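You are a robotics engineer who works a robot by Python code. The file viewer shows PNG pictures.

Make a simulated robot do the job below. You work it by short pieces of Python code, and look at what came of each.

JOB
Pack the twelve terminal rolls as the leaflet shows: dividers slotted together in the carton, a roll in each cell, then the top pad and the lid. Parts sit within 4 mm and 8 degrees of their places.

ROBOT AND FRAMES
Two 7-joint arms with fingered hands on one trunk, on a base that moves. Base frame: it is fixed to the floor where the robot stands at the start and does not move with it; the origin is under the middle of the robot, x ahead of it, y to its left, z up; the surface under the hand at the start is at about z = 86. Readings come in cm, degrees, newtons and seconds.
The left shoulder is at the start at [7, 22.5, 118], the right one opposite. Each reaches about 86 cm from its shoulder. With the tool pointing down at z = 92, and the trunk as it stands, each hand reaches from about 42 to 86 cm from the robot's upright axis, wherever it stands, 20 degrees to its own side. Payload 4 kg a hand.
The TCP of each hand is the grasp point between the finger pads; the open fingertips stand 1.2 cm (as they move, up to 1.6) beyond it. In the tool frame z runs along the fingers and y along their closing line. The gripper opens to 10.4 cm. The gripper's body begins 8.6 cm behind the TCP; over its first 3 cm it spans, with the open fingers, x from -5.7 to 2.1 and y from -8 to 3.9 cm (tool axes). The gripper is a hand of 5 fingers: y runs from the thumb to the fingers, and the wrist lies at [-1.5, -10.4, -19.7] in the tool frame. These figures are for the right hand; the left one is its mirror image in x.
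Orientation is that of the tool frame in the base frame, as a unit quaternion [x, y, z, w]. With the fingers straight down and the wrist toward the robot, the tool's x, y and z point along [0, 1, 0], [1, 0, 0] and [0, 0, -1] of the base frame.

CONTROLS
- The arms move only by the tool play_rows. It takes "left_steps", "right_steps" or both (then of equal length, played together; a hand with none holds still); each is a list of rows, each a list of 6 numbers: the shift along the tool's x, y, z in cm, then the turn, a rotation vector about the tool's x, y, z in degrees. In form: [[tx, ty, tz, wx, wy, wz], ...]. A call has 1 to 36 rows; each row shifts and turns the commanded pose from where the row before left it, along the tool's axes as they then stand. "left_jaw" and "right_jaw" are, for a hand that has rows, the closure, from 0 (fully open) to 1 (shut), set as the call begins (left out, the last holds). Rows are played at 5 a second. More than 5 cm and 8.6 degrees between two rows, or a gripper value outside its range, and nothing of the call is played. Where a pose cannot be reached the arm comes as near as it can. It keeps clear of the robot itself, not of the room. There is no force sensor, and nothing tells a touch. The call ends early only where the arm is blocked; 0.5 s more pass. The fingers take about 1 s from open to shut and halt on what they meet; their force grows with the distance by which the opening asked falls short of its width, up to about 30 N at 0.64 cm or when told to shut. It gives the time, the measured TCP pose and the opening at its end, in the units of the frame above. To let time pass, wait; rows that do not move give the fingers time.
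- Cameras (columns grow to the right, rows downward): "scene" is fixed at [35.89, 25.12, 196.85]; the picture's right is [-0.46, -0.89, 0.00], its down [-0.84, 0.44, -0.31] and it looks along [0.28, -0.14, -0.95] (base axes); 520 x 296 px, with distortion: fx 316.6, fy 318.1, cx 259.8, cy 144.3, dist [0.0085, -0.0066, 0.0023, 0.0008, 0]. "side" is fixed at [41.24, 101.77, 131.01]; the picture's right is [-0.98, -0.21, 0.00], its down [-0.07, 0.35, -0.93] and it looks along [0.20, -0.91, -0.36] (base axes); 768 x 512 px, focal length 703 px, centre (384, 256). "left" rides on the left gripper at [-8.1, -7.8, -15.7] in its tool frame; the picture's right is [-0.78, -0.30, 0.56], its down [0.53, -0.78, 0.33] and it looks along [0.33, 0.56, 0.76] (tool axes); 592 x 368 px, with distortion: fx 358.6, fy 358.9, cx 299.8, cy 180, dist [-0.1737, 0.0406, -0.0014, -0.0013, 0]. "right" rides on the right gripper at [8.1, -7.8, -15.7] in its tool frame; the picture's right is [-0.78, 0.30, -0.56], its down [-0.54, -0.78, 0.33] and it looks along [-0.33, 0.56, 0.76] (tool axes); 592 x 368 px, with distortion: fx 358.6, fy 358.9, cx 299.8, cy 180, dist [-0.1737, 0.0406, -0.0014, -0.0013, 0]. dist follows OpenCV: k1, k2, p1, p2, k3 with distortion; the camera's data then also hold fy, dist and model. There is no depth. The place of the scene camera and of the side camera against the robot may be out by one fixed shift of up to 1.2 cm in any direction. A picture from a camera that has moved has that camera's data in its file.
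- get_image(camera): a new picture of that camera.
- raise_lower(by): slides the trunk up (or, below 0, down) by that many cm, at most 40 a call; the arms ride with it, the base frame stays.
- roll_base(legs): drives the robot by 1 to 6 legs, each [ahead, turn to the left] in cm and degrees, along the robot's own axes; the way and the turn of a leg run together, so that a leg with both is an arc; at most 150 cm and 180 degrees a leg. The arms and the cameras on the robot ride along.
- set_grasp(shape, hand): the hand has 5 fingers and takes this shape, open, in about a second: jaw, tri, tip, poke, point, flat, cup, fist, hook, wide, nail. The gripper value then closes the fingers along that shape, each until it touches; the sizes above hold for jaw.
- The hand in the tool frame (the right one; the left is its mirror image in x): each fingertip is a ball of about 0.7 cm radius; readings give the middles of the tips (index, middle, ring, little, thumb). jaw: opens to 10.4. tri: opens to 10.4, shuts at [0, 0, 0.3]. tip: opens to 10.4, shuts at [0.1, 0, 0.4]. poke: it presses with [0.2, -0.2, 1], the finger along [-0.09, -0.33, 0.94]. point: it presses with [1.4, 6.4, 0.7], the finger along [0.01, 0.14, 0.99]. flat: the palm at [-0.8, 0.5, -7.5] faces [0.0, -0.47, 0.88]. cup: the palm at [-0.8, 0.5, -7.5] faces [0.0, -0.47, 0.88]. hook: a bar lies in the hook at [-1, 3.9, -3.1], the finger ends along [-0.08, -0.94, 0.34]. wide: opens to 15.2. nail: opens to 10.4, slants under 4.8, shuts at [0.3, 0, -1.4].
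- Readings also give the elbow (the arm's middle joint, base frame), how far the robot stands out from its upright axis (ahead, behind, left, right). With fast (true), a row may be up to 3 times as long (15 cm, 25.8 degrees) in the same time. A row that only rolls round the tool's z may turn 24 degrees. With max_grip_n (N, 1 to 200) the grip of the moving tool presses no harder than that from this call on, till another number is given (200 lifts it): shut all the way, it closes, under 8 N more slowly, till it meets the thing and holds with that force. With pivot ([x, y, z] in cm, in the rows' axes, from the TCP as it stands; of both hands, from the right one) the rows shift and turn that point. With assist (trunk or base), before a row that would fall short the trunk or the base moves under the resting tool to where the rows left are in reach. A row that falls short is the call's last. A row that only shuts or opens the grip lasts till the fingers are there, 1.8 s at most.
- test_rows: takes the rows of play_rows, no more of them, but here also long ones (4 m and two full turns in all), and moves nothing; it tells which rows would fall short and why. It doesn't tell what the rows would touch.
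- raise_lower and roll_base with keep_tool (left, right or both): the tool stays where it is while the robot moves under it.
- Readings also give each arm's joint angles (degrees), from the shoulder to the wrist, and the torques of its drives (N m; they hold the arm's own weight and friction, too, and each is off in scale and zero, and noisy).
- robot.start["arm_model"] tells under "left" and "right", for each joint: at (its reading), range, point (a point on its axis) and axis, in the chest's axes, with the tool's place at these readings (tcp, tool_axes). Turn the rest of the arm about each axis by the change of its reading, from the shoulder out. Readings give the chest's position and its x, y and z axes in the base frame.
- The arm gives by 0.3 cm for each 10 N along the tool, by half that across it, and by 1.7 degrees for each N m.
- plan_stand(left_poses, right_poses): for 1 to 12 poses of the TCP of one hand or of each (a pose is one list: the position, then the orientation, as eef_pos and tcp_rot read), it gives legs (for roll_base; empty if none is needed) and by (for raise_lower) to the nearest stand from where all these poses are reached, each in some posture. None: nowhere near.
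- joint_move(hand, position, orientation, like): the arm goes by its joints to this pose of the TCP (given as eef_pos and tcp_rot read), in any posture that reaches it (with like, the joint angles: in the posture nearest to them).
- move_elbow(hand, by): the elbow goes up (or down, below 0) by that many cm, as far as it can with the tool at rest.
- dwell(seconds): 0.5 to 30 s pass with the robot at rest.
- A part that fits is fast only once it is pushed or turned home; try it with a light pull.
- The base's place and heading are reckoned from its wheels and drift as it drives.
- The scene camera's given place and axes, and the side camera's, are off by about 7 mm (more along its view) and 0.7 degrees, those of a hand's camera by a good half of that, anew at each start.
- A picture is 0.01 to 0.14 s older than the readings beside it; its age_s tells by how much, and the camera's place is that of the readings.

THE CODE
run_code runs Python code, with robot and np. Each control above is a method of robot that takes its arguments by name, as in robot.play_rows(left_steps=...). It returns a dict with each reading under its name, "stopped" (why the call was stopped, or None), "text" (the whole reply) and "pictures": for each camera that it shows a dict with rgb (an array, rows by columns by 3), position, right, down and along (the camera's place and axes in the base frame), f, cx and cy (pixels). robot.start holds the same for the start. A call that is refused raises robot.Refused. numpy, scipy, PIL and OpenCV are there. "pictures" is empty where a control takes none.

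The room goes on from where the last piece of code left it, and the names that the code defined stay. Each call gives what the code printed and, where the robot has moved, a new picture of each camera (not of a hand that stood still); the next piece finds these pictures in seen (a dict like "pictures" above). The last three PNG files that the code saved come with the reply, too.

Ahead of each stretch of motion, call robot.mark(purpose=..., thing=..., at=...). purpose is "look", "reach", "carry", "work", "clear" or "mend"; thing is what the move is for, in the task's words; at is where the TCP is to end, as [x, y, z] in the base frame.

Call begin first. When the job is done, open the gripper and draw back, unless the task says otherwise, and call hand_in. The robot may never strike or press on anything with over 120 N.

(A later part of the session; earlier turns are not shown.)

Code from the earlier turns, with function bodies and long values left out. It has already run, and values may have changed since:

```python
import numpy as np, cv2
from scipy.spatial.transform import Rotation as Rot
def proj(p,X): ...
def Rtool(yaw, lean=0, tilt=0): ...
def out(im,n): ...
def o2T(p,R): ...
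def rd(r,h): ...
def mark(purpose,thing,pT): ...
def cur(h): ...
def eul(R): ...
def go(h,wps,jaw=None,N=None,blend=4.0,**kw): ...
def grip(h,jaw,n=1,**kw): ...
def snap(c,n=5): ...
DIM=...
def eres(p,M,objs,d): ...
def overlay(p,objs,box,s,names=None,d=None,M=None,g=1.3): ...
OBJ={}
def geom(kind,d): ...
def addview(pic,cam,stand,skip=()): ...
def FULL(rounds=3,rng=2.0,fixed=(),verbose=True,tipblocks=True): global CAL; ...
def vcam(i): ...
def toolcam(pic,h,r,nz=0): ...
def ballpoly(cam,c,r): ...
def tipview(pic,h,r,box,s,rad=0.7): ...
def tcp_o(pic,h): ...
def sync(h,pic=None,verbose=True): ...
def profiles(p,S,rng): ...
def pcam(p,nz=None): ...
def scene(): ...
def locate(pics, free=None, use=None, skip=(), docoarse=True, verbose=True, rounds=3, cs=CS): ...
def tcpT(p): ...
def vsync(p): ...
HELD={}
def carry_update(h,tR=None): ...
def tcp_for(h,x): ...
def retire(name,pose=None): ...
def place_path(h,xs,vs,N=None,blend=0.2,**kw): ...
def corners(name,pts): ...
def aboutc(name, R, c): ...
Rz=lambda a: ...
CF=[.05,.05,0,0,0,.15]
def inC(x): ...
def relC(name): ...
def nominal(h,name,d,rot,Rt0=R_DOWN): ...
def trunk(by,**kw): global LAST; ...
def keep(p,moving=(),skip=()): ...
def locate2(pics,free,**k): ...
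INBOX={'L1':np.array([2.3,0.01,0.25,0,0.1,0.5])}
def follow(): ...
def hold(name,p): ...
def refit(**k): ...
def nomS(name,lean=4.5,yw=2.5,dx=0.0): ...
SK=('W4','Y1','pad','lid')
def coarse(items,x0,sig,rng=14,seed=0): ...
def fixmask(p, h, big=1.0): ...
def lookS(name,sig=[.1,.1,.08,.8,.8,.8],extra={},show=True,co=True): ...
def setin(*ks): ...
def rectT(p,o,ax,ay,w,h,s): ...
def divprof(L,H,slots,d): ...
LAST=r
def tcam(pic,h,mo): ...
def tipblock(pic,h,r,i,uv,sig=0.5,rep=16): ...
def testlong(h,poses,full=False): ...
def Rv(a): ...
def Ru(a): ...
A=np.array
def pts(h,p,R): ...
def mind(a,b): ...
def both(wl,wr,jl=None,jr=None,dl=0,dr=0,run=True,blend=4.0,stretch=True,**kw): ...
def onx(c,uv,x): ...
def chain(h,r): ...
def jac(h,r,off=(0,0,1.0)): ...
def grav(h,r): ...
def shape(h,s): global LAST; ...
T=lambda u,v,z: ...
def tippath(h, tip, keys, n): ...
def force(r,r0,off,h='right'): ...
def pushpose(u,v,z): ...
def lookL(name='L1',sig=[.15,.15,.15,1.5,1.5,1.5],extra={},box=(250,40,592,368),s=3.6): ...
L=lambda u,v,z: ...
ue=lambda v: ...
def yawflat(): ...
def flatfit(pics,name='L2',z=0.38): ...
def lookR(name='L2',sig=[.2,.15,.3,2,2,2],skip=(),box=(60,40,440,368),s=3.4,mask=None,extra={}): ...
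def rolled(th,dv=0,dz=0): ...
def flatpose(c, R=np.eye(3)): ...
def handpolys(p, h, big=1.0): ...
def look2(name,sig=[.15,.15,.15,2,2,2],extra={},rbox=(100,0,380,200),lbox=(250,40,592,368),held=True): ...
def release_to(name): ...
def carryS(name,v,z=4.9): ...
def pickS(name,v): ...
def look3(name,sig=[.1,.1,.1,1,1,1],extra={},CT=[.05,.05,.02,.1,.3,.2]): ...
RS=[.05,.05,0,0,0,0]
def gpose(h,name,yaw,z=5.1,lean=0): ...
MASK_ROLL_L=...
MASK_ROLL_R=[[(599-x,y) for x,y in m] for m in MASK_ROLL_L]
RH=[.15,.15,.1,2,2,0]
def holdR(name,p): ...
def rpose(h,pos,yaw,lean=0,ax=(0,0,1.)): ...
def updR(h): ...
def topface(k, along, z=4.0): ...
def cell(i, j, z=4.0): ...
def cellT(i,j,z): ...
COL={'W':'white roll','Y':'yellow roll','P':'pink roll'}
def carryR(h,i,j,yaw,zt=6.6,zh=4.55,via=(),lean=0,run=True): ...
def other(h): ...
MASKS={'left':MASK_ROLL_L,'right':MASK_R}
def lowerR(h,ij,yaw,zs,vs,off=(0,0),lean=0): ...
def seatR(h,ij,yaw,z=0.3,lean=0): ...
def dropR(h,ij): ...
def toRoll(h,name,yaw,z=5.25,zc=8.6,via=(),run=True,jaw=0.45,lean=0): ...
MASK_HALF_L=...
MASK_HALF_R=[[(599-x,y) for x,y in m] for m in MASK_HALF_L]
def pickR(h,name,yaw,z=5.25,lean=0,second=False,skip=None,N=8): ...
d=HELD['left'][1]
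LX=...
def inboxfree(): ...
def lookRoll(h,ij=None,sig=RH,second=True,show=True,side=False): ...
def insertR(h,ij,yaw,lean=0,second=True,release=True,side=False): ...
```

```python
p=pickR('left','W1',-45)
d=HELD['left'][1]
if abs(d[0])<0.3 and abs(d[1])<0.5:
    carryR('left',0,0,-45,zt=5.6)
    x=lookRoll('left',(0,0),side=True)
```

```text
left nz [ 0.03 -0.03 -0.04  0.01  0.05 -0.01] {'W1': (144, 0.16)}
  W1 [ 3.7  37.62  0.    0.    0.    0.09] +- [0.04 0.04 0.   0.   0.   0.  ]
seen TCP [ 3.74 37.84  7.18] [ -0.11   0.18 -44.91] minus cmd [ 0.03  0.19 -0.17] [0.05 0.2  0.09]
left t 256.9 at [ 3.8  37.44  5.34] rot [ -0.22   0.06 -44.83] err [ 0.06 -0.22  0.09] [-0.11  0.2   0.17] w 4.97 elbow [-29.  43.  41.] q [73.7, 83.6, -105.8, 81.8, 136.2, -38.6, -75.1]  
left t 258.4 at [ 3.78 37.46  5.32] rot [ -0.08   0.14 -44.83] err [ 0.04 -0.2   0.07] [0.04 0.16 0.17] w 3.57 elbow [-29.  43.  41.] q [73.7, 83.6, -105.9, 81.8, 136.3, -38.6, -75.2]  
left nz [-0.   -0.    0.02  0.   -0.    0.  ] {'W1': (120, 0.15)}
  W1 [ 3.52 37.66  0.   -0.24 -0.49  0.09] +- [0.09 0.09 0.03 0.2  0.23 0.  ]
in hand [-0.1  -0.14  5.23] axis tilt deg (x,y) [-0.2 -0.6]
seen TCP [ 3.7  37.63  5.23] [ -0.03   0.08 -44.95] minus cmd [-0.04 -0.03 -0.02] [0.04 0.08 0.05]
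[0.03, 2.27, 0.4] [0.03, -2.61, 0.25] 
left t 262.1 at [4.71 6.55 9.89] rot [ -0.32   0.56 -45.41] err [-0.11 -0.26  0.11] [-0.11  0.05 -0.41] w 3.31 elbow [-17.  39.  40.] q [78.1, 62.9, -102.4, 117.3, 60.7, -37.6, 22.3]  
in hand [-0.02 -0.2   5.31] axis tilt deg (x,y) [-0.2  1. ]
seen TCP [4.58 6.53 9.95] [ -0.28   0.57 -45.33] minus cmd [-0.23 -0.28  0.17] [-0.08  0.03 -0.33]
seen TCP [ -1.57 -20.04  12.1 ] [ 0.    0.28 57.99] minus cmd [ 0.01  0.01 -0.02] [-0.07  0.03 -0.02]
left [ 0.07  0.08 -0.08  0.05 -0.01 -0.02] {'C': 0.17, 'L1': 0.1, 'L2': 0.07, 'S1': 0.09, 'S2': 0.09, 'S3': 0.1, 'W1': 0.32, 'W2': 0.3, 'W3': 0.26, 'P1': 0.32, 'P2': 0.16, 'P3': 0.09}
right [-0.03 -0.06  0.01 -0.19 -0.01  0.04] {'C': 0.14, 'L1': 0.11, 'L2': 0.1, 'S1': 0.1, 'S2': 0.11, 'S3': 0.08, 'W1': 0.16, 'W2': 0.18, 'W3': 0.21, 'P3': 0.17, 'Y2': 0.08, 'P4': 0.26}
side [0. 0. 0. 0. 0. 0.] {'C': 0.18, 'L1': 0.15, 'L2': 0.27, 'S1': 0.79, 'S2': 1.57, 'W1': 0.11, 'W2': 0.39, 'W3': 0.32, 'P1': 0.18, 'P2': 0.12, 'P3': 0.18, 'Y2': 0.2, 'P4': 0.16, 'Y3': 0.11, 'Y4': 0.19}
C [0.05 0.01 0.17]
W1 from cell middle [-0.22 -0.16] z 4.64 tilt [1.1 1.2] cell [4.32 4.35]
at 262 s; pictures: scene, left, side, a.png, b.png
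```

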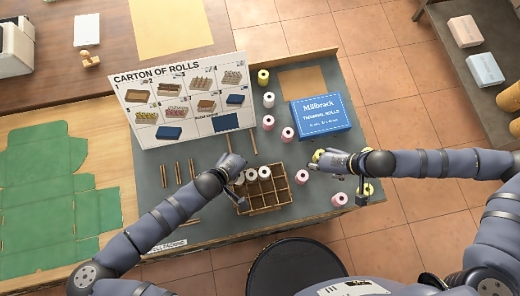

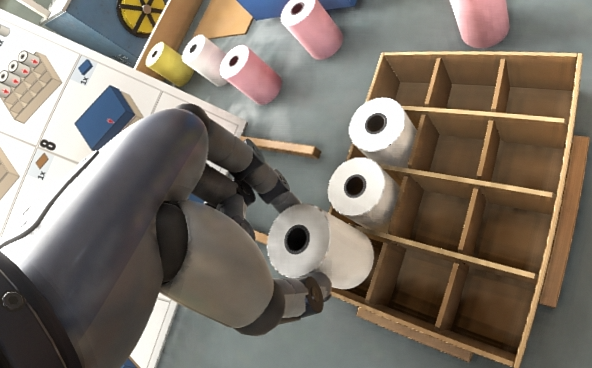

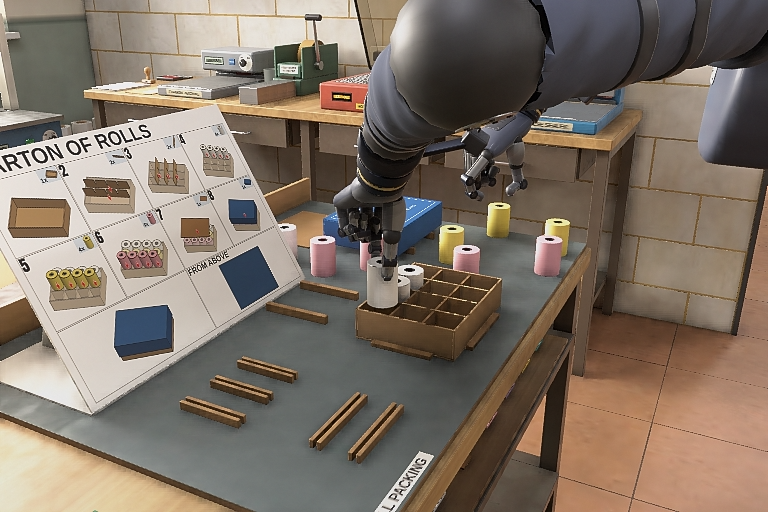

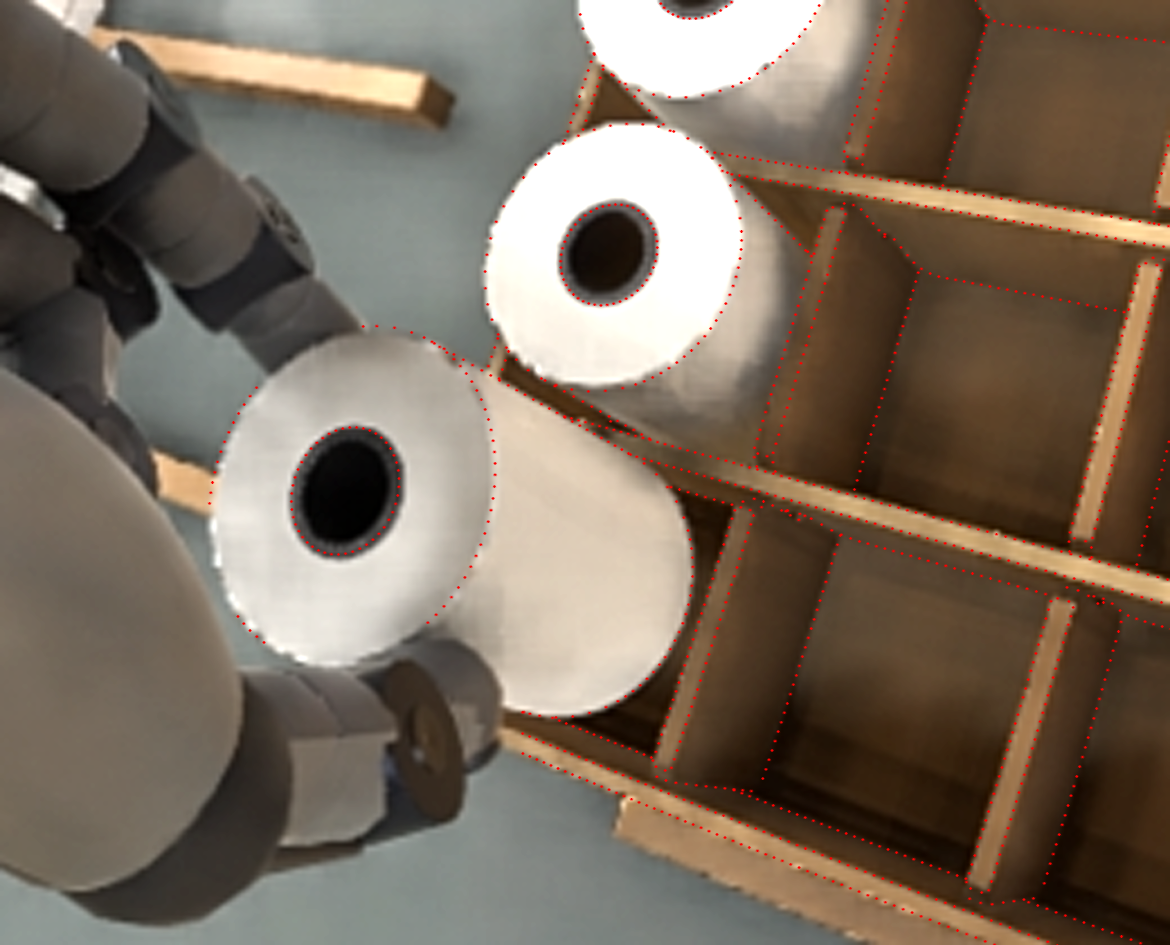

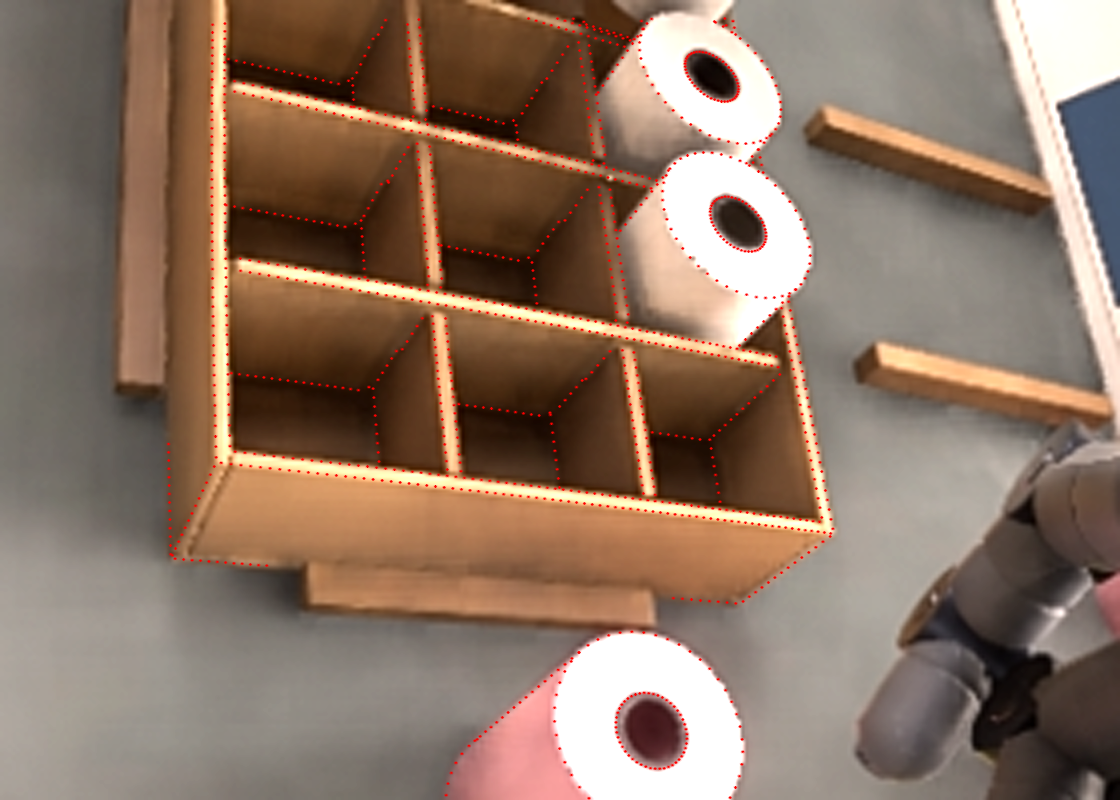

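```python
def insertR(h,ij,yaw,lean=0,second=True,release=True,side=False):
    name=HELD[h][0]; d0=HELD[h][1].copy(); e=relC(name)[:2]-cell(*ij)[0]
    if max(abs(e))>0.13 and relC(name)[2]>4.45:
        go(h,[rpose(h,cellT(*ij,4.4),yaw,lean)+(0.2,)],N=2); updR(h); x=lookRoll(h,ij,second=second,side=side,show=False)
        lowerR(h,ij,yaw,[4.25,3.3],[0.15,0.35],lean=lean)
    else: lowerR(h,ij,yaw,[min(4.4,relC(name)[2]-0.1),3.3],[0.2,0.35],lean=lean)
    x=lookRoll(h,ij,second=second,side=side)
    if abs(x[2]-3.3)>0.3 or max(abs(x[3:5]))>2.5 or np.linalg.norm(HELD[h][1]-d0)>0.2: print('NOT ENTERED'); return False
    seatR(h,ij,yaw,z=0.28,lean=lean)
    x=lookRoll(h,ij,second=second,show=False,side=side)
    if x[2]>0.6: print('NOT DOWN'); return False
    if release:
        p0,R0=cur(h); mark('clear',COL[name[0]],p0+[0,0,3]); grip(h,0.52); dropR(h,ij)
    return True
ok=insertR('left',(0,0),-45)
```

```text
left t 262.9 at [4.71 6.83 9.72] rot [ -0.24  -0.89 -45.16] err [0.01 0.03 0.01] [ 0.1   0.12 -0.16] w 3.31 elbow [-18.  39.  40.] q [77.2, 64.0, -102.2, 117.5, 59.2, -35.5, 22.7]  
in hand [-0.02 -0.18  5.36] axis tilt deg (x,y) [0.3 0.6]
seen TCP [4.66 6.82 9.78] [ -0.27  -1.01 -45.12] minus cmd [-0.03  0.02  0.06] [-0.01  0.06 -0.12]
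seen TCP [ -1.57 -20.03  12.1 ] [-0.    0.28 57.99] minus cmd [0.   0.01 0.  ] [ 0.   -0.01  0.  ]
C [0.05 0.01 0.17]
W1 from cell middle [-0.01  0.01] z 4.41 tilt [-0.7  0.1] cell [4.33 4.36]
left t 264.2 at [4.72 6.85 8.6 ] rot [  0.26  -0.78 -44.58] err [ 0.05  0.11 -0.07] [-0.17 -0.15  0.42] w 3.31 elbow [-18.  39.  39.] q [75.4, 63.1, -102.1, 116.7, 56.1, -35.3, 24.7]  
in hand [-0.03 -0.2   5.27] axis tilt deg (x,y) [-0.7  0.3]
seen TCP [4.74 6.75 8.6 ] [  0.12  -0.68 -44.65] minus cmd [ 0.07  0.01 -0.06] [-0.2   0.02  0.35]
seen TCP [ -1.56 -20.04  12.09] [-0.01  0.28 57.97] minus cmd [ 0.   -0.01 -0.01] [-0.   -0.   -0.02]
left [ 0.11  0.07 -0.02  0.07  0.   -0.08] {'C': 0.15, 'L1': 0.11, 'L2': 0.07, 'S1': 0.1, 'S2': 0.1, 'S3': 0.07, 'W1': 0.23, 'W2': 0.26, 'W3': 0.19, 'P1': 0.25, 'P2': 0.13, 'P3': 0.1}
right [-0.03 -0.06  0.01 -0.19  0.    0.06] {'C': 0.14, 'L1': 0.12, 'L2': 0.09, 'S1': 0.13, 'S2': 0.11, 'S3': 0.08, 'W1': 0.39, 'W2': 0.17, 'W3': 0.21, 'P3': 0.18, 'Y2': 0.08, 'P4': 0.29}
C [0.06 0.01 0.14]
W1 from cell middle [0.03 0.  ] z 3.32 tilt [ 0.3 -0.9] cell [4.32 4.35]
left t 265.7 at [4.8  6.79 5.5 ] rot [ -0.48  -0.46 -45.19] err [ 0.01  0.01 -0.05] [ 0.07 -0.29 -0.19] w 3.31 elbow [-17.  39.  38.] q [75.4, 61.4, -106.1, 113.7, 54.7, -31.2, 25.4]  
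in hand [-0.08 -0.22  5.31] axis tilt deg (x,y) [0.7 0.8]
seen TCP [4.73 6.78 5.62] [ -0.56  -0.51 -45.14] minus cmd [-0.06  0.    0.06] [-0.02 -0.27 -0.14]
seen TCP [ -1.57 -20.04  12.09] [-0.01  0.28 57.97] minus cmd [-0.  0. -0.] [ 0. -0. -0.]
C [0.06 0.01 0.14]
W1 from cell middle [-0.09 -0.02] z 0.31 tilt [-0.7  1.1] cell [4.32 4.36]
left t 267.2 at [4.82 6.8  5.48] rot [ -0.48  -0.46 -45.19] err [ 0.08  0.01 -0.14] [ 0.09 -0.02 -0.05] w 4.92 elbow [-17.  39.  38.] q [75.3, 61.4, -106.1, 113.7, 54.7, -31.2, 25.4]
at 267 s; pictures: scene, left, side, a.png, b.png
```

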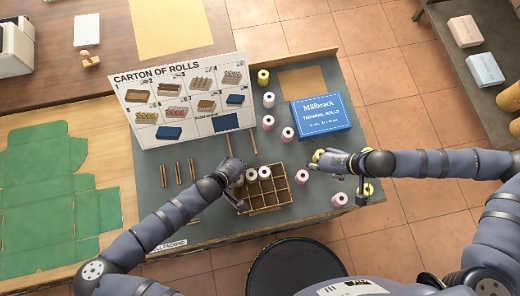

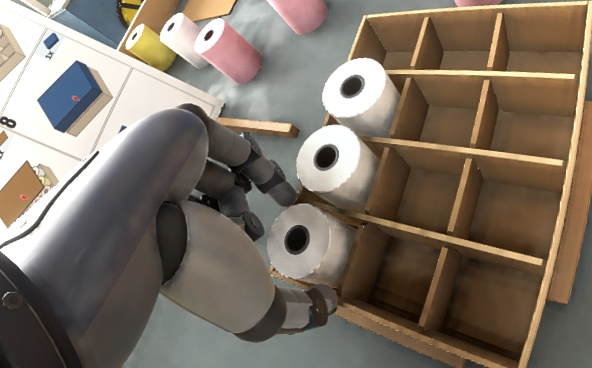

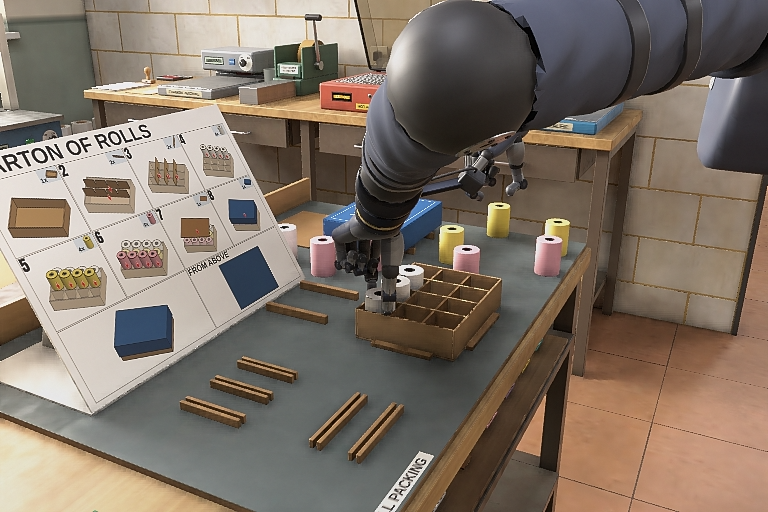

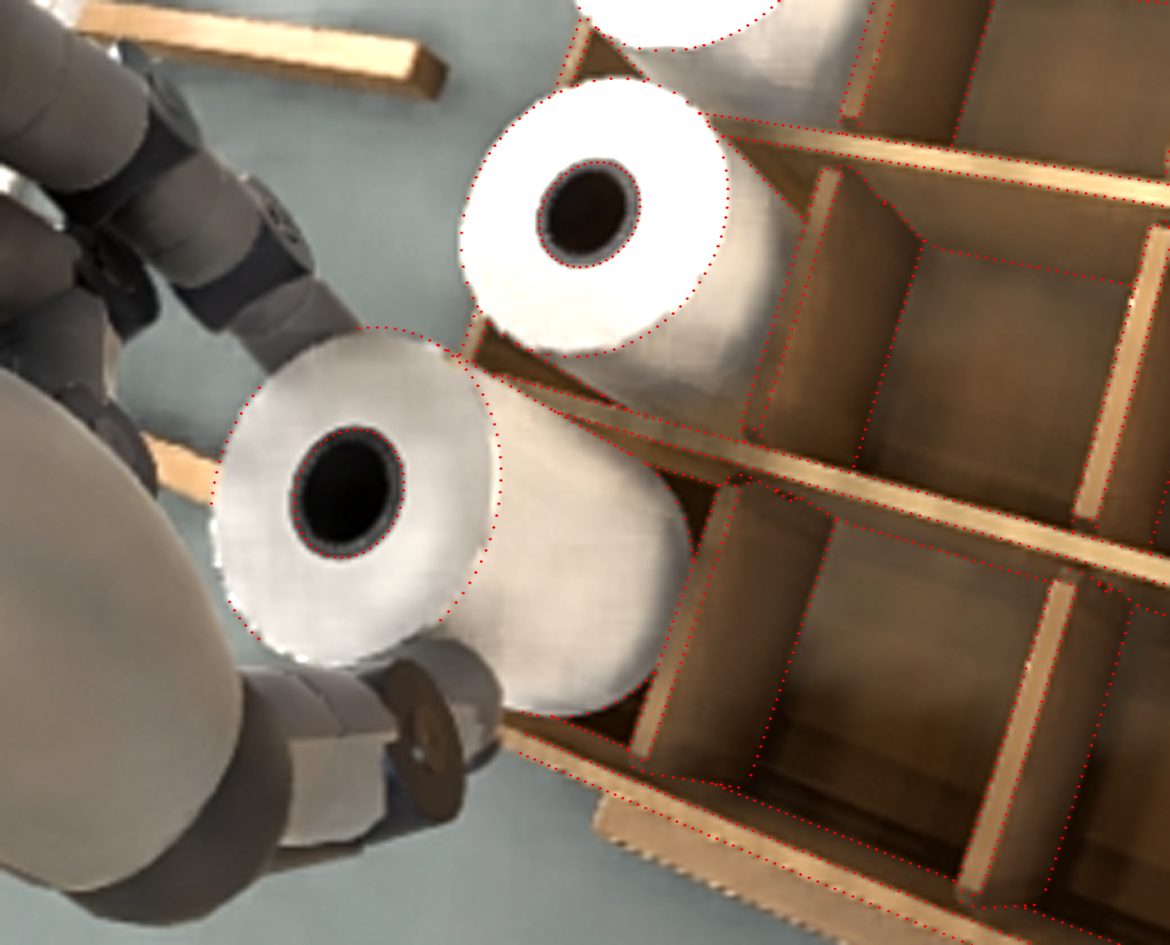

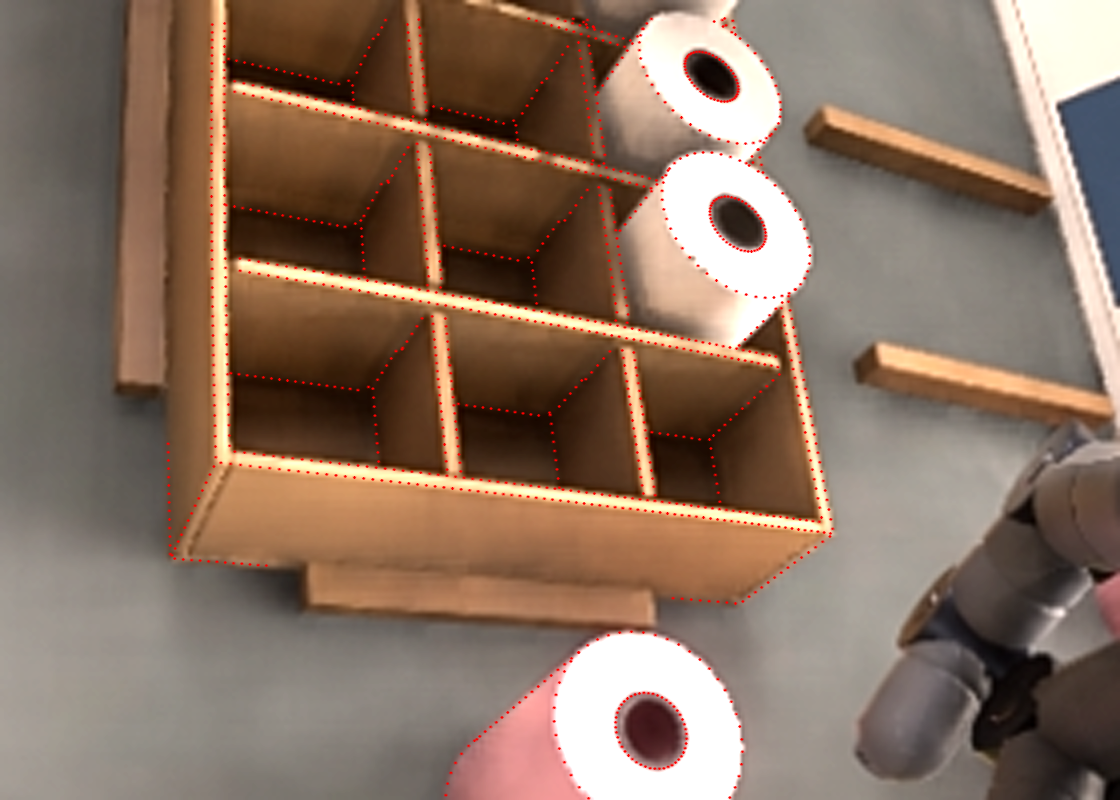

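```python
from scipy.optimize import least_squares
AM=robot.start['arm_model']
def fkc(h,q):
    m=AM[h]; R=np.eye(3); t=np.zeros(3); P=[]
    for i in range(7):
        a=A(m['axis'][i]); p=A(m['point'][i]); P.append(R@p+t); Ri=Rot.from_rotvec(a*np.radians(q[i]-m['at'][i])).as_matrix()
        t=t+R@(p-Ri@p); R=R@Ri
    return R@A(m['tcp'])+t,R@A(m['tool_axes']).T,A(P)
def chestT(r=None):
    r=r or LAST; return o2T(A(r['chest position']),A(r['chest axes']).T)
cp,cR=chestT(); print(cp,np.degrees(np.arctan2(cR[1,0],cR[0,0])))
for h in('left','right'):
    t,R,P=fkc(h,LAST[h+'_joint angles']); print(h,cp+cR@t,eul(cR@R),o2T(*rd(LAST,h))[0],(cp+P@cR.T).round(1).tolist())
print(AM['right']['range'])
```

```text
[-43.07 -10.81  42.99] -2.022551756861581
left [4.75 6.84 5.59] [ -0.52  -0.41 -45.13] [4.82 6.8  5.48] [[-35.6, 4.4, 43.0], [-35.3, 11.4, 43.0], [-30.4, 19.9, 41.8], [-17.6, 38.9, 38.0], [-11.4, 32.2, 33.5], [-1.5, 15.5, 25.2], [0.8, 13.1, 20.9]]
right [ -1.5  -20.01  12.19] [ 0.01  0.1  58.04] [ -1.5  -20.05  12.18] [[-36.6, -26.6, 43.0], [-36.9, -33.6, 43.0], [-30.9, -41.4, 41.8], [-15.5, -58.4, 38.5], [-11.2, -49.6, 36.0], [-5.7, -29.6, 31.9], [-4.0, -26.8, 27.5]]
[[-66.0, 170.0], [-23.0, 147.0], [-147.0, 147.0], [2.0, 144.0], [-164.0, 164.0], [-115.0, 115.0], [-172.0, 172.0]]
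at 267 s; pictures: none, as the robot has not moved
```

```python
def ik(h,p,R,H,z,q0,c=None):
    c=A([-43.3,-10.85,z]) if c is None else A([c[0],c[1],z]); Rc=Rz(H); pc=Rc.T@(A(p)-c); Rcc=Rc.T@R; rg=A(AM[h]['range'])
    def f(q):
        t,Rq,P=fkc(h,q); return np.r_[(t-pc),np.degrees(Rot.from_matrix(Rq@Rcc.T).as_rotvec())*0.5,0.002*(q-q0)]
    s=least_squares(f,np.clip(q0,rg[:,0]+1,rg[:,1]-1),bounds=(rg[:,0],rg[:,1])); t,Rq,P=fkc(h,s.x)
    return s.x,np.linalg.norm(f(s.x)[:6]),c+P@Rc.T,np.linalg.norm(P[5]-P[1])
q0=A(LAST['right_joint angles'])
T={k:(OBJ[k][1][:3]+[0,0,5.25],Rtool(y)) for k,y in [('W4',45),('Y1',35),('Y2',45),('Y3',45),('Y4',45),('P1',45),('P2',45),('P3',45),('P4',45)]}
T.update({'c03':([4.57,-6.85,5.5],Rtool(45)),'c10':([0,6.85,5.5],Rtool(45)),'c13':([0,-6.85,12],Rtool(45)),'c20':([-4.57,6.85,5.5],Rtool(45)),'c23':([-4.57,-6.85,12],Rtool(45)),'P4up':([-9.5,-25.2,12],Rtool(45)),'padpush':([37.3,-15.5,1],Rtool(0)),'padtop':([37.3,-25.3,0],Rtool(0)),'padedge':([37.3,-43.3,0],Rtool(0)),'lid':([21,-27,4],Rtool(0)),'lidC':([0,0,9],Rtool(0))})
for H,z in[(-2,43),(28,43),(28,37),(28,55),(35,43),(35,55)]:
    print('H',H,'z',z)
    for k,(p_,R_) in T.items():
        q,e,P,d=ik('right',p_,R_,H,z,q0); print('  ',k,'d %.1f'%d,'err %.2f'%e,q.round(0),'elbow',P[3].round(0))
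```

```text
-45.  37.]
   c20 d 35.1 err 0.00 [  59.   31.  -94.  121. -159.   78. -101.] elbow [  3. -29.  28.]
   c23 d 23.7 err 0.76 [  54.   59.  -83.  144. -154.   77. -109.] elbow [ -0. -44.  32.]
   P4up d 23.7 err 5.79 [  57.  113. -110.  144. -164.   17. -125.] elbow [-20. -59.  48.]
   padpush d 58.8 err 0.00 [  69.   42.  -95.   54. -128.   42. -116.] elbow [  4. -34.  34.]
   padtop d 58.3 err 0.00 [  66.   52.  -95.   57. -124.   35. -123.] elbow [  3. -40.  34.]
   padedge d 60.8 err 0.00 [  58.   63.  -88.   44.  -89.   25. -166.] elbow [ -1. -46.  34.]
   lid d 41.8 err 0.00 [  66.   77.  -98.  106. -148.   51.  -94.] elbow [ -4. -51.  39.]
   lidC d 33.7 err 0.00 [  62.   32.  -91.  124. -151.  108.  -65.] elbow [  4. -29.  29.]
H 28 z 37
   W4 d 53.6 err 0.38 [  89.   52. -110.   74.  -90.   32. -172.] elbow [  4. -39.  36.]
   Y1 d 59.8 err 2.29 [  83.   41. -102.   50.  -90.   35. -172.] elbow [  6. -33.  33.]
   Y2 d 29.4 err 0.00 [  77.   95. -105.  133. -133.   37. -141.] elbow [-12. -57.  37.]
   Y3 d 23.7 err 0.64 [  60.  131. -115.  144. -128.   10. -170.] elbow [-30. -59.  46.]
   Y4 d 33.4 err 0.00 [  21.  121.  -77.  124. -136.   -7. -141.] elbow [-17. -56.  51.]
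   P1 d 45.9 err 0.00 [  80.   59.  -97.   96. -116.   41. -148.] elbow [  2. -43.  33.]
   P2 d 39.2 err 0.00 [  78.   72.  -98.  112. -123.   41. -143.] elbow [ -2. -49.  34.]
   P3 d 24.5 err 0.00 [  70.   81. -101.  142. -151.   53. -115.] elbow [ -6. -53.  34.]
   P4 d 23.7 err 5.43 [  64.  112. -118.  144. -164.   19. -127.] elbow [-21. -60.  41.]
   c03 d 30.0 err 0.00 [  71.   64.  -95.  131. -145.   60. -115.] elbow [  1. -46.  32.]
   c10 d 34.9 err 0.00 [  71.   35.  -92.  121. -146.   75. -104.] elbow [  5. -30.  28.]
   c13 d 24.2 err 0.00 [  80.   64.  -93.  143. -136.   71. -110.] elbow [  1. -45.  34.]
   c20 d 32.5 err 0.00 [  68.   32.  -93.  126. -150.   83.  -99.] elbow [  5. -28.  26.]
   c23 d 23.7 err 2.68 [  49.   54.  -60.  144. -138.   89. -120.] elbow [ -0. -42.  24.]
   P4up d 23.7 err 8.15 [  20.  126.  -69.  144.  -98.   -0. -172.] elbow [-18. -55.  54.]
   padpush d 56.8 err 0.00 [  75.   46.  -95.   62. -126.   49. -117.] elbow [  5. -36.  31.]
   padtop d 56.2 err 0.00 [  73.   57.  -96.   65. -122.   42. -124.] elbow [  2. -42.  31.]
   padedge d 58.8 err 0.00 [  69.   70.  -94.   54.  -95.   30. -159.] elbow [ -1. -48.  32.]
   lid d 39.4 err 0.00 [  75.   81.  -98.  111. -140.   56. -101.] elbow [ -5. -53.  35.]
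   lidC d 31.7 err 0.00 [  73.   32.  -90.  128. -140.  111.  -63.] elbow [  5. -28.  28.]
H 28 z 55
   W4 d 58.8 err 1.93 [  69.   39. -115.   54.  -90.   12. -172.] elbow [  4. -33.  45.]
   Y1 d 62.5 err 5.24 [  65.   30. -105.   33.  -90.   17. -172.] elbow [  4. -28.  42.]
   Y2 d 40.3 err 0.01 [   3.   72.  -51.  109. -164.   25. -129.] elbow [-10. -54.  43.]
   Y3 d 34.5 err 5.64 [  83.  111. -147.  122. -164.    7. -138.] elbow [-22. -60.  55.]
   Y4 d 44.0 err 1.43 [  82.   94. -147.  101. -116.  -10. -172.] elbow [-12. -57.  53.]
   P1 d 53.5 err 0.00 [  59.   47.  -96.   74. -130.   23. -144.] elbow [  2. -38.  42.]
   P2 d 47.9 err 0.00 [  50.   59.  -90.   91. -147.   25. -132.] elbow [ -1. -45.  43.]
   P3 d 36.8 err 0.01 [ -16.   45.  -24.  117. -164.   46. -154.] elbow [-20. -50.  32.]
   P4 d 32.5 err 0.00 [ -54.   40.    0.  126. -164.   31. -167.] elbow [-34. -55.  38.]
   c03 d 40.6 err 0.04 [   3.   39.  -36.  109. -164.   53. -151.] elbow [-15. -43.  29.]
   c10 d 44.4 err 0.24 [  79.   17. -135.  100. -164.   51.  -66.] elbow [  5. -20.  47.]
   c13 d 33.3 err 0.57 [   5.   45.  -40.  125. -164.   64. -142.] elbow [-13. -46.  31.]
   c20 d 42.5 err 0.23 [  85.    4. -147.  104. -164.   55.  -47.] elbow [  3. -13.  50.]
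   c23 d 31.1 err 2.38 [  -2.   43.  -36.  129. -164.   67. -145.] elbow [-16. -46.  30.]
   P4up d 26.2 err 4.94 [  90.  109. -147.  139. -164.   26. -133.] elbow [-20. -60.  53.]
   padpush d 64.1 err 0.19 [  57.   18.  -89.    8. -109.   23. -144.] elbow [  1. -22.  37.]
   padtop d 64.0 err 0.02 [  53.   29.  -84.   14. -101.   20. -156.] elbow [  1. -29.  37.]
   padedge d 63.3 err 2.99 [  44.   48.  -77.   26.  -90.   15. -172.] elbow [ -1. -40.  39.]
   lid d 48.6 err 0.00 [  46.   65.  -90.   89. -162.   42.  -84.] elbow [ -3. -48.  44.]
   lidC d 40.3 err 0.00 [  52.   30.  -98.  109. -164.   94.  -63.] elbow [  1. -29.  37.]
H 35 z 43
   W4 d 53.4 err 0.06 [  82.   60. -112.   74.  -91.   24. -172.] elbow [  6. -38.  40.]
   Y1 d 59.5 err 1.95 [  76.   49. -102.   51.  -90.   29. -172.] elbow [  7. -32.  37.]
   Y2 d 31.1 err 0.00 [  80.  101. -123.  129. -155.   28. -126.] elbow [-10. -55.  43.]
   Y3 d 27.1 err 0.00 [  75.  138. -137.  137. -142.    9. -168.] elbow [-30. -58.  48.]
   Y4 d 36.1 err 0.00 [  47.  118. -109.  119. -132.   -7. -155.] elbow [-16. -56.  52.]
   P1 d 45.6 err 0.00 [  72.   67.  -99.   96. -125.   33. -141.] elbow [  4. -42.  38.]
   P2 d 39.5 err 0.00 [  70.   79. -101.  111. -136.   32. -132.] elbow [ -0. -47.  40.]
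   P3 d 26.3 err 0.01 [ -26.   77.  -16.  139. -164.   50. -120.] elbow [ -8. -53.  35.]
   P4 d 23.7 err 2.21 [  88.  130. -147.  144. -164.   24. -144.] elbow [-26. -58.  42.]
   c03 d 30.7 err 0.00 [  61.   71.  -98.  130. -159.   54. -106.] elbow [  2. -44.  37.]
   c10 d 34.9 err 0.00 [  61.   43.  -93.  121. -157.   72. -101.] elbow [  6. -30.  30.]
   c13 d 23.7 err 0.00 [  69.   73.  -98.  144. -153.   66. -104.] elbow [  2. -44.  39.]
   c20 d 32.7 err 0.00 [  58.   39.  -94.  126. -161.   80.  -96.] elbow [  5. -28.  29.]
   c23 d 23.7 err 2.98 [  25.   62.  -53.  144. -154.   78. -119.] elbow [ -2. -44.  28.]
   P4up d 23.7 err 5.84 [  66.  127. -125.  144. -164.   10. -133.] elbow [-23. -58.  50.]
   padpush d 56.7 err 0.00 [  67.   54.  -95.   63. -131.   42. -111.] elbow [  6. -35.  35.]
   padtop d 56.6 err 0.00 [  64.   64.  -96.   63. -126.   33. -117.] elbow [  4. -40.  36.]
   padedge d 59.8 err 0.00 [  55.   74.  -93.   49.  -82.   20. -166.] elbow [  1. -45.  36.]
   lid d 40.3 err 0.00 [  69.   87. -106.  109. -151.   48.  -88.] elbow [ -3. -50.  41.]
   lidC d 31.2 err 0.00 [  61.   40.  -91.  129. -151.  109.  -61.] elbow [  6. -28.  30.]
H 35 z 55
   W4 d 57.6 err 1.18 [  68.   50. -113.   59.  -90.   11. -172.] elbow [  6. -33.  46.]
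   Y1 d 61.9 err 4.07 [  63.   40. -101.   38.  -90.   17. -172.] elbow [  6. -28.  43.]
   Y2 d 39.3 err 0.00 [ -33.   69.  -14.  112. -164.   24. -133.] elbow [-11. -53.  44.]
   Y3 d 34.4 err 5.96 [  81.  122. -147.  122. -164.    4. -141.] elbow [-22. -58.  56.]
   Y4 d 43.8 err 1.45 [  78.  102. -147.  101. -117.  -13. -172.] elbow [-11. -55.  55.]
   P1 d 51.6 err 0.00 [  54.   57.  -93.   80. -137.   22. -136.] elbow [  4. -38.  43.]
   P2 d 46.2 err 0.00 [  43.   68.  -87.   95. -155.   23. -121.] elbow [  0. -44.  45.]
   P3 d 35.6 err 0.00 [ -30.   41.   -9.  120. -164.   45. -158.] elbow [-21. -49.  32.]
   P4 d 32.4 err 0.00 [ -63.   33.    7.  127. -164.   26. -168.] elbow [-33. -54.  41.]
   c03 d 38.9 err 0.05 [ -13.   27.  -12.  113. -164.   56. -168.] elbow [-20. -40.  26.]
   c10 d 42.5 err 1.06 [  83.   20. -141.  104. -164.   53.  -58.] elbow [  7. -16.  50.]
   c13 d 31.5 err 0.87 [ -17.   32.  -12.  128. -164.   67. -161.] elbow [-20. -43.  27.]
   c20 d 40.7 err 0.91 [  85.   11. -147.  108. -164.   60.  -46.] elbow [  5. -11.  50.]
   c23 d 29.3 err 2.49 [ -25.   21.   -6.  133. -164.   67. -172.] elbow [-27. -41.  26.]
   P4up d 25.9 err 4.70 [  87.  123. -147.  140. -164.   23. -140.] elbow [-23. -58.  54.]
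   padpush d 62.4 err 0.00 [  55.   38.  -93.   34. -127.   26. -116.] elbow [  4. -28.  39.]
   padtop d 62.5 err 0.00 [  50.   46.  -93.   33. -116.   18. -128.] elbow [  3. -33.  39.]
   padedge d 64.1 err 1.19 [  45.   46. -141.    7. -148.  -21.  -50.] elbow [  1. -35.  37.]
   lid d 47.2 err 0.04 [   3.   67.  -40.   92. -164.   44.  -96.] elbow [ -6. -48.  41.]
   lidC d 38.2 err 0.00 [  51.   37.  -99.  114. -164.   96.  -57.] elbow [  3. -28.  38.]
at 267 s; pictures: none, as the robot has not moved
```

```python
rg=A(AM['right']['range'])
def marg(q): return min((q-rg[:,0]).min(),(rg[:,1]-q).min())
def ikm(p,R,H,z,m=6,h='right',q0_=None):
    c=A([-43.3,-10.85,z]); Rc=Rz(H); pc=Rc.T@(A(p)-c); Rcc=Rc.T@R; qq=A([72,60,-95,100,-130,45,-125.]) if q0_ is None else q0_
    lo=rg[:,0]+m; hi=rg[:,1]-m; lo[3]=22; hi[3]=141
    def f(q):
        t,Rq,P=fkc(h,q); return np.r_[(t-pc),np.degrees(Rot.from_matrix(Rq@Rcc.T).as_rotvec())*0.5,0.001*(q-qq),0.003*(q[2]-qq[2])]
    s=least_squares(f,qq,bounds=(lo,hi),max_nfev=40); return s.x,np.linalg.norm(f(s.x)[:6])
import time; t0=time.time()
for H,z in[(-2,43),(15,43),(15,35),(22,43),(22,36),(28,40)]:
    print('H',H,'z',z)
    for k in['W4','Y1','P1','Y3','P4','Y4']:
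        w=OBJ[k][1][:3]; print('  ',k,[y for y in(-45,-20,0,15,30,45,60) if all(ikm(w+[0,0,zz],Rtool(y),H,z)[1]<0.08 for zz in(5.25,11))],end='')
    print()
    for k,w in dict(c03=[4.57,-6.85],c10=[0,6.85],c13=[0,-6.85],c20=[-4.57,6.85],c23=[-4.57,-6.85]).items():
        print('  ',k,[y for y in(-45,45) if all(ikm([w[0],w[1],zz],Rtool(y),H,z)[1]<0.08 for zz in(5.25,11.5))],end='')
    print()
print(time.time()-t0)
```

```text
H -2 z 43
   W4 []   Y1 []   P1 [-20, 0, 15, 30]   Y3 [45]   P4 [-45, 60]   Y4 [-45, -20, 0, 15, 30]
   c03 [-45, 45]   c10 [45]   c13 [-45, 45]   c20 [45]   c23 [-45, 45]
H 15 z 43
   W4 [-45, -20, 0, 15, 30]   Y1 []   P1 [-45, -20, 0, 15, 30, 45]   Y3 [60]   P4 []   Y4 [-45, 15, 30, 45, 60]
   c03 [-45, 45]   c10 [-45, 45]   c13 [-45, 45]   c20 [-45, 45]   c23 [-45]
H 15 z 35
   W4 [-45, -20, 0, 15, 30]   Y1 []   P1 [-45, -20, 0, 15, 30, 45]   Y3 []   P4 []   Y4 [-45, 0, 15, 30, 45, 60]
   c03 [-45, 45]   c10 [-45, 45]   c13 [-45, 45]   c20 [-45, 45]   c23 [-45, 45]
H 22 z 43
   W4 [-45, -20, 0, 15, 30]   Y1 []   P1 [-45, -20, 0, 15, 30, 45]   Y3 [60]   P4 []   Y4 [-45, 15, 30, 45, 60]
   c03 [-45, 45]   c10 [-45, 45]   c13 [-45, 45]   c20 [-45, 45]   c23 [-45]
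H 22 z 36
   W4 [-45, -20, 0, 15, 30]   Y1 [0, 15]   P1 [-45, -20, 0, 15, 30, 45]   Y3 []   P4 []   Y4 [15, 30, 45, 60]
   c03 [-45, 45]   c10 [-45, 45]   c13 [-45, 45]   c20 [-45, 45]   c23 [-45]
H 28 z 40
   W4 [-45, -20, 0, 15, 30]   Y1 [-20, 0, 15]   P1 [-45, -20, 0, 15, 30, 45]   Y3 []   P4 []   Y4 [0, 15, 30, 45, 60]
   c03 [-45, 45]   c10 [-45, 45]   c13 [-45, 45]   c20 [-45, 45]   c23 [-45]
54.56487584114075
at 267 s; pictures: none, as the robot has not moved
```

```python
def dleaf(X):
    # distance of points to the leaflet's sheet
    X=np.atleast_2d(X); a=A([23.3,0,0]); e=A([14.9,0,26.5]); L=np.linalg.norm(e); e=e/L
    s=np.clip((X-a)@e,0,L); Q=a+s[:,None]*e; Q[:,1]=np.clip(X[:,1],-3.8,38); return np.linalg.norm(X-Q,axis=1)
def handpts(h,p,R):
    sx=1 if h=='right' else -1
    return A([p+R@A(c) for c in [(8.1*sx,-7.8,-15.7),(2.4*sx,4,-6),(2.4*sx,4,-11),(2.4*sx,-7,-9),(4*sx,-9,-18),(2*sx,-10.4,-19.7)]])
for H,z in[(25,40),(28,43),(30,43)]:
    for k in['W4','Y1']:
        w=OBJ[k][1][:3]
        for y,l in[(0,15),(10,15),(20,0),(20,10),(30,0),(30,10),(0,25)]:
            pg,Rg=gpose('right',k,y,5.25,l); rs=[ikm(pg+[0,0,zz],Rg,H,z) for zz in(0,6)]
            print(H,z,k,y,l,'err',[round(r[1],2) for r in rs],rs[0][0].round(0),'leaf',dleaf(handpts('right',pg,Rg)).min().round(1))
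```

```text
25 40 W4 0 15 err [np.float64(0.0), np.float64(0.0)] [  74.   49.  -94.   78. -130.   44. -101.] leaf 7.8
25 40 W4 10 15 err [np.float64(0.0), np.float64(0.0)] [  74.   50.  -94.   75. -120.   37. -119.] leaf 7.1
25 40 W4 20 0 err [np.float64(0.0), np.float64(0.0)] [  76.   46.  -95.   74. -124.   45. -130.] leaf 3.6
25 40 W4 20 10 err [np.float64(0.0), np.float64(0.0)] [  75.   48.  -94.   72. -112.   37. -136.] leaf 5.5
25 40 W4 30 0 err [np.float64(0.0), np.float64(0.0)] [  76.   47.  -95.   72. -115.   40. -147.] leaf 2.9
25 40 W4 30 10 err [np.float64(0.0), np.float64(0.0)] [  75.   48.  -93.   68.  -97.   35. -159.] leaf 4.8
25 40 W4 0 25 err [np.float64(0.0), np.float64(0.0)] [  72.   52.  -93.   78. -127.   33.  -99.] leaf 8.8
25 40 Y1 0 15 err [np.float64(0.0), np.float64(0.0)] [  75.   33.  -93.   41. -105.   36. -133.] leaf 3.8
25 40 Y1 10 15 err [np.float64(0.0), np.float64(0.0)] [  75.   32.  -91.   34.  -88.   35. -159.] leaf 5.2
25 40 Y1 20 0 err [np.float64(0.0), np.float64(0.0)] [  76.   28.  -92.   33.  -98.   39. -165.] leaf 3.9
25 40 Y1 20 10 err [np.float64(1.33), np.float64(0.61)] [  75.   33.  -91.   38.  -90.   36. -166.] leaf 5.5
25 40 Y1 30 0 err [np.float64(2.34), np.float64(1.96)] [  81.   33. -107.   44.  -90.   32. -166.] leaf 5.4
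25 40 Y1 30 10 err [np.float64(4.31), np.float64(3.76)] [  77.   37.  -97.   47.  -90.   33. -166.] leaf 7.0
25 40 Y1 0 25 err [np.float64(0.0), np.float64(0.0)] [  73.   36.  -92.   41.  -92.   29. -140.] leaf 6.6
28 43 W4 0 15 err [np.float64(0.0), np.float64(0.0)] [  70.   52.  -94.   77. -134.   41.  -98.] leaf 7.8
28 43 W4 10 15 err [np.float64(0.0), np.float64(0.0)] [  71.   53.  -94.   75. -123.   34. -116.] leaf 7.1
28 43 W4 20 0 err [np.float64(0.0), np.float64(0.0)] [  73.   49.  -95.   74. -127.   42. -127.] leaf 3.6
28 43 W4 20 10 err [np.float64(0.0), np.float64(0.0)] [  72.   52.  -94.   72. -115.   33. -134.] leaf 5.5
28 43 W4 30 0 err [np.float64(0.0), np.float64(0.0)] [  73.   50.  -95.   72. -117.   36. -144.] leaf 2.9
28 43 W4 30 10 err [np.float64(0.0), np.float64(0.0)] [  71.   51.  -93.   68.  -98.   31. -159.] leaf 4.8
28 43 W4 0 25 err [np.float64(0.0), np.float64(0.0)] [  68.   55.  -93.   77. -132.   29.  -95.] leaf 8.8
28 43 Y1 0 15 err [np.float64(0.0), np.float64(0.0)] [  72.   37.  -93.   42. -106.   32. -131.] leaf 3.8
28 43 Y1 10 15 err [np.float64(0.0), np.float64(0.0)] [  71.   36.  -91.   35.  -87.   31. -159.] leaf 5.2
28 43 Y1 20 0 err [np.float64(0.0), np.float64(0.0)] [  73.   32.  -93.   34.  -99.   36. -163.] leaf 3.9
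28 43 Y1 20 10 err [np.float64(1.3), np.float64(0.43)] [  72.   37.  -90.   38.  -90.   33. -166.] leaf 5.5
28 43 Y1 30 0 err [np.float64(2.15), np.float64(1.63)] [  78.   37. -107.   44.  -90.   29. -166.] leaf 5.4
28 43 Y1 30 10 err [np.float64(4.25), np.float64(3.58)] [  74.   41.  -97.   48.  -90.   29. -166.] leaf 7.0
28 43 Y1 0 25 err [np.float64(0.0), np.float64(0.0)] [  70.   40.  -92.   41.  -91.   25. -141.] leaf 6.6
30 43 W4 0 15 err [np.float64(0.0), np.float64(0.0)] [  70.   55.  -94.   79. -134.   41.  -96.] leaf 7.8
30 43 W4 10 15 err [np.float64(0.0), np.float64(0.0)] [  70.   56.  -94.   77. -124.   33. -114.] leaf 7.1
30 43 W4 20 0 err [np.float64(0.0), np.float64(0.0)] [  72.   52.  -95.   76. -128.   42. -126.] leaf 3.6
30 43 W4 20 10 err [np.float64(0.0), np.float64(0.0)] [  71.   55.  -95.   74. -115.   33. -132.] leaf 5.5
30 43 W4 30 0 err [np.float64(0.0), np.float64(0.0)] [  72.   53.  -95.   74. -118.   36. -143.] leaf 2.9
30 43 W4 30 10 err [np.float64(0.0), np.float64(0.0)] [  71.   55.  -94.   70.  -98.   30. -157.] leaf 4.8
30 43 W4 0 25 err [np.float64(0.0), np.float64(0.0)] [  67.   58.  -93.   79. -133.   29.  -93.] leaf 8.8
30 43 Y1 0 15 err [np.float64(0.0), np.float64(0.0)] [  72.   41.  -93.   45. -107.   32. -128.] leaf 3.8
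30 43 Y1 10 15 err [np.float64(0.0), np.float64(0.0)] [  71.   40.  -91.   39.  -89.   31. -155.] leaf 5.2
30 43 Y1 20 0 err [np.float64(0.0), np.float64(0.0)] [  73.   37.  -93.   39. -101.   36. -160.] leaf 3.9
30 43 Y1 20 10 err [np.float64(0.99), np.float64(0.13)] [  71.   40.  -89.   40.  -90.   33. -166.] leaf 5.5
30 43 Y1 30 0 err [np.float64(1.84), np.float64(1.34)] [  78.   40. -107.   45.  -90.   29. -166.] leaf 5.4
30 43 Y1 30 10 err [np.float64(3.98), np.float64(3.33)] [  74.   44.  -96.   49.  -90.   29. -166.] leaf 7.0
30 43 Y1 0 25 err [np.float64(0.0), np.float64(0.0)] [  69.   44.  -92.   45.  -92.   24. -138.] leaf 6.6
at 267 s; pictures: none, as the robot has not moved
```

```python
p=snap('left',1)
def fakecam(h,t,R,p):
    q=dict(pcam(p)); t0,R0=tcpT(p); M=R@R0.T; q['position']=t+M@(q['position']-t0)
    for k in('right','down','along'): q[k]=M@q[k]
    return q
X=A([[4.57,-6.85,4.5],[4.57,-6.85,10],[-4.57,-6.85,4.5],[-4.57,-6.85,10],[-4.57,6.85,4.5],[0,6.85,4.5],[0,6.85,10],[-7,9.2,0]])
ql=A(LAST['left_joint angles']); rgl=A(AM['left']['range']); print(rgl.tolist())
for t,y,l,ti in[((-2,21,12),-58,0,0),((-2,21,12),-58,0,-15),((-1,20,11),-55,0,-18),((0,20,11),-50,0,-20),((-2,20,11),-60,0,-20)]:
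    R=Rtool(y,l,ti); q=fakecam('left',A(t,float),R,p); print(t,y,ti,proj(q,X).round(0).tolist(),q['position'].round(1))
    for H in(-2,28): r_=ikm(t,R,H,43,h='left',q0_=ql); print('   ',H,r_[0].round(0),round(r_[1],2))
```

```text
[[-66.0, 170.0], [-23.0, 147.0], [-147.0, 147.0], [2.0, 144.0], [-164.0, 164.0], [-115.0, 115.0], [-172.0, 172.0]]
(-2, 21, 12) -58 0 [[329.0, -10.0], [301.0, -49.0], [411.0, -38.0], [389.0, -86.0], [407.0, 80.0], [355.0, 90.0], [322.0, 51.0], [450.0, 129.0]] [-13.   23.6  27.5]
    -2 [  84.   89. -105.  117.  105.  -40.  -41.] 0.0
    28 [  83.   41. -100.   94.  110.  -46.  -45.] 0.0
(-2, 21, 12) -58 -15 [[366.0, 43.0], [340.0, 5.0], [441.0, 15.0], [418.0, -31.0], [430.0, 115.0], [381.0, 126.0], [347.0, 83.0], [475.0, 167.0]] [-15.   26.8  24.9]
    -2 [  79.   94. -108.  114.  137.  -30.  -77.] 0.0
    28 [ 76.  46. -96.  92. 128. -40. -66.] 0.0
(-1, 20, 11) -55 -18 [[386.0, 43.0], [359.0, 3.0], [466.0, 16.0], [442.0, -34.0], [448.0, 121.0], [395.0, 130.0], [361.0, 83.0], [495.0, 178.0]] [-14.7  25.7  23.3]
    -2 [  75.   92. -108.  113.  146.  -24.  -85.] 0.0
    28 [ 73.  45. -94.  92. 129. -36. -67.] 0.0
(0, 20, 11) -50 -20 [[418.0, 39.0], [392.0, -4.0], [504.0, 13.0], [481.0, -40.0], [478.0, 125.0], [422.0, 131.0], [388.0, 80.0], [524.0, 188.0]] [-14.4  24.8  22.8]
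    -2 [  75.   92. -108.  114.  152.  -19.  -89.] 0.0
    28 [ 71.  46. -94.  93. 127. -31. -64.] 0.0
(-2, 20, 11) -60 -20 [[365.0, 62.0], [338.0, 25.0], [438.0, 32.0], [413.0, -13.0], [425.0, 128.0], [376.0, 141.0], [340.0, 96.0], [474.0, 181.0]] [-15.4  27.2  22.8]
    -2 [  75.   92. -108.  111.  154.  -30.  -95.] 0.0
    28 [ 72.  46. -94.  90. 135. -41. -76.] 0.0
at 267 s; pictures: none, as the robot has not moved
```

```python
pl,Rl=cur('left'); pr,Rr_=cur('right')
PARK_L=(A([-2,21,12.]),Rtool(-60,0,-18))
pre=(A([20,-14.5,11.]),Rtool(5,18))
wl=[(pl+[0,0,3.6],None,1.5,1.2),(PARK_L[0],PARK_L[1],3.5)]
wr=[(pre[0],pre[1],3.5)]
print([ikm(pre[0],pre[1],H,43) for H in(-2,13,28)])
a,b=both(wl,wr,run=False)
pg,Rg=gpose('right','W4',5,5.25,18); mark('reach','white roll',pg)
both(wl,wr)
shape('right','tip')
```

```text
[(array([  76.16,   25.97,  -93.68,   83.43, -128.19,   45.64, -108.81]), np.float64(0.00010633378337170663)), (array([  74.74,   49.08,  -93.58,   98.92, -134.88,   47.38,  -98.32]), np.float64(0.0001351114991692984)), (array([  71.81,   72.7 ,  -94.03,  111.07, -140.04,   45.8 ,  -90.3 ]), np.float64(0.00022565183243678847))]
11 rows ok 9 11 [20.9, 19.9, 19.2, 19.9, 22.7, 26.6, 29.7, 31.2, 32.9, 34.0, 34.5]
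left t 270.5 at [-2.01 21.   11.92] rot [ -0.07 -17.76 -59.95] err [-0.01 -0.   -0.08] [0.18 0.18 0.03] w 4.96 elbow [-34.  44.  42.] q [75.3, 93.8, -105.4, 112.1, 146.5, -32.1, -87.7]  
right t 270.5 at [ 20.12 -14.5   10.81] rot [18.3  -0.07  4.89] err [ 0.12 -0.   -0.19] [ 0.31 -0.04 -0.11] w 4.77 elbow [ -9. -48.  33.] q [70.8, 26.3, -85.9, 83.9, -130.9, 49.3, -112.6]  
right t 271.4 at [ 20.12 -14.5   10.81] rot [18.3  -0.07  4.89] err [ 0.12 -0.   -0.19] [ 0.31 -0.04 -0.11] w 9.49 elbow [ -9. -48.  33.] q [70.8, 26.3, -85.9, 83.9, -130.9, 49.3, -112.6]  
[[0.0, 5.7, 0.25], [-0.9, -0.45, -4.89], [-2.52, -0.75, -5.58], [-3.58, -0.76, -6.18], [0.08, -5.76, 0.2]]
at 272 s; pictures: scene, right, left, side
```

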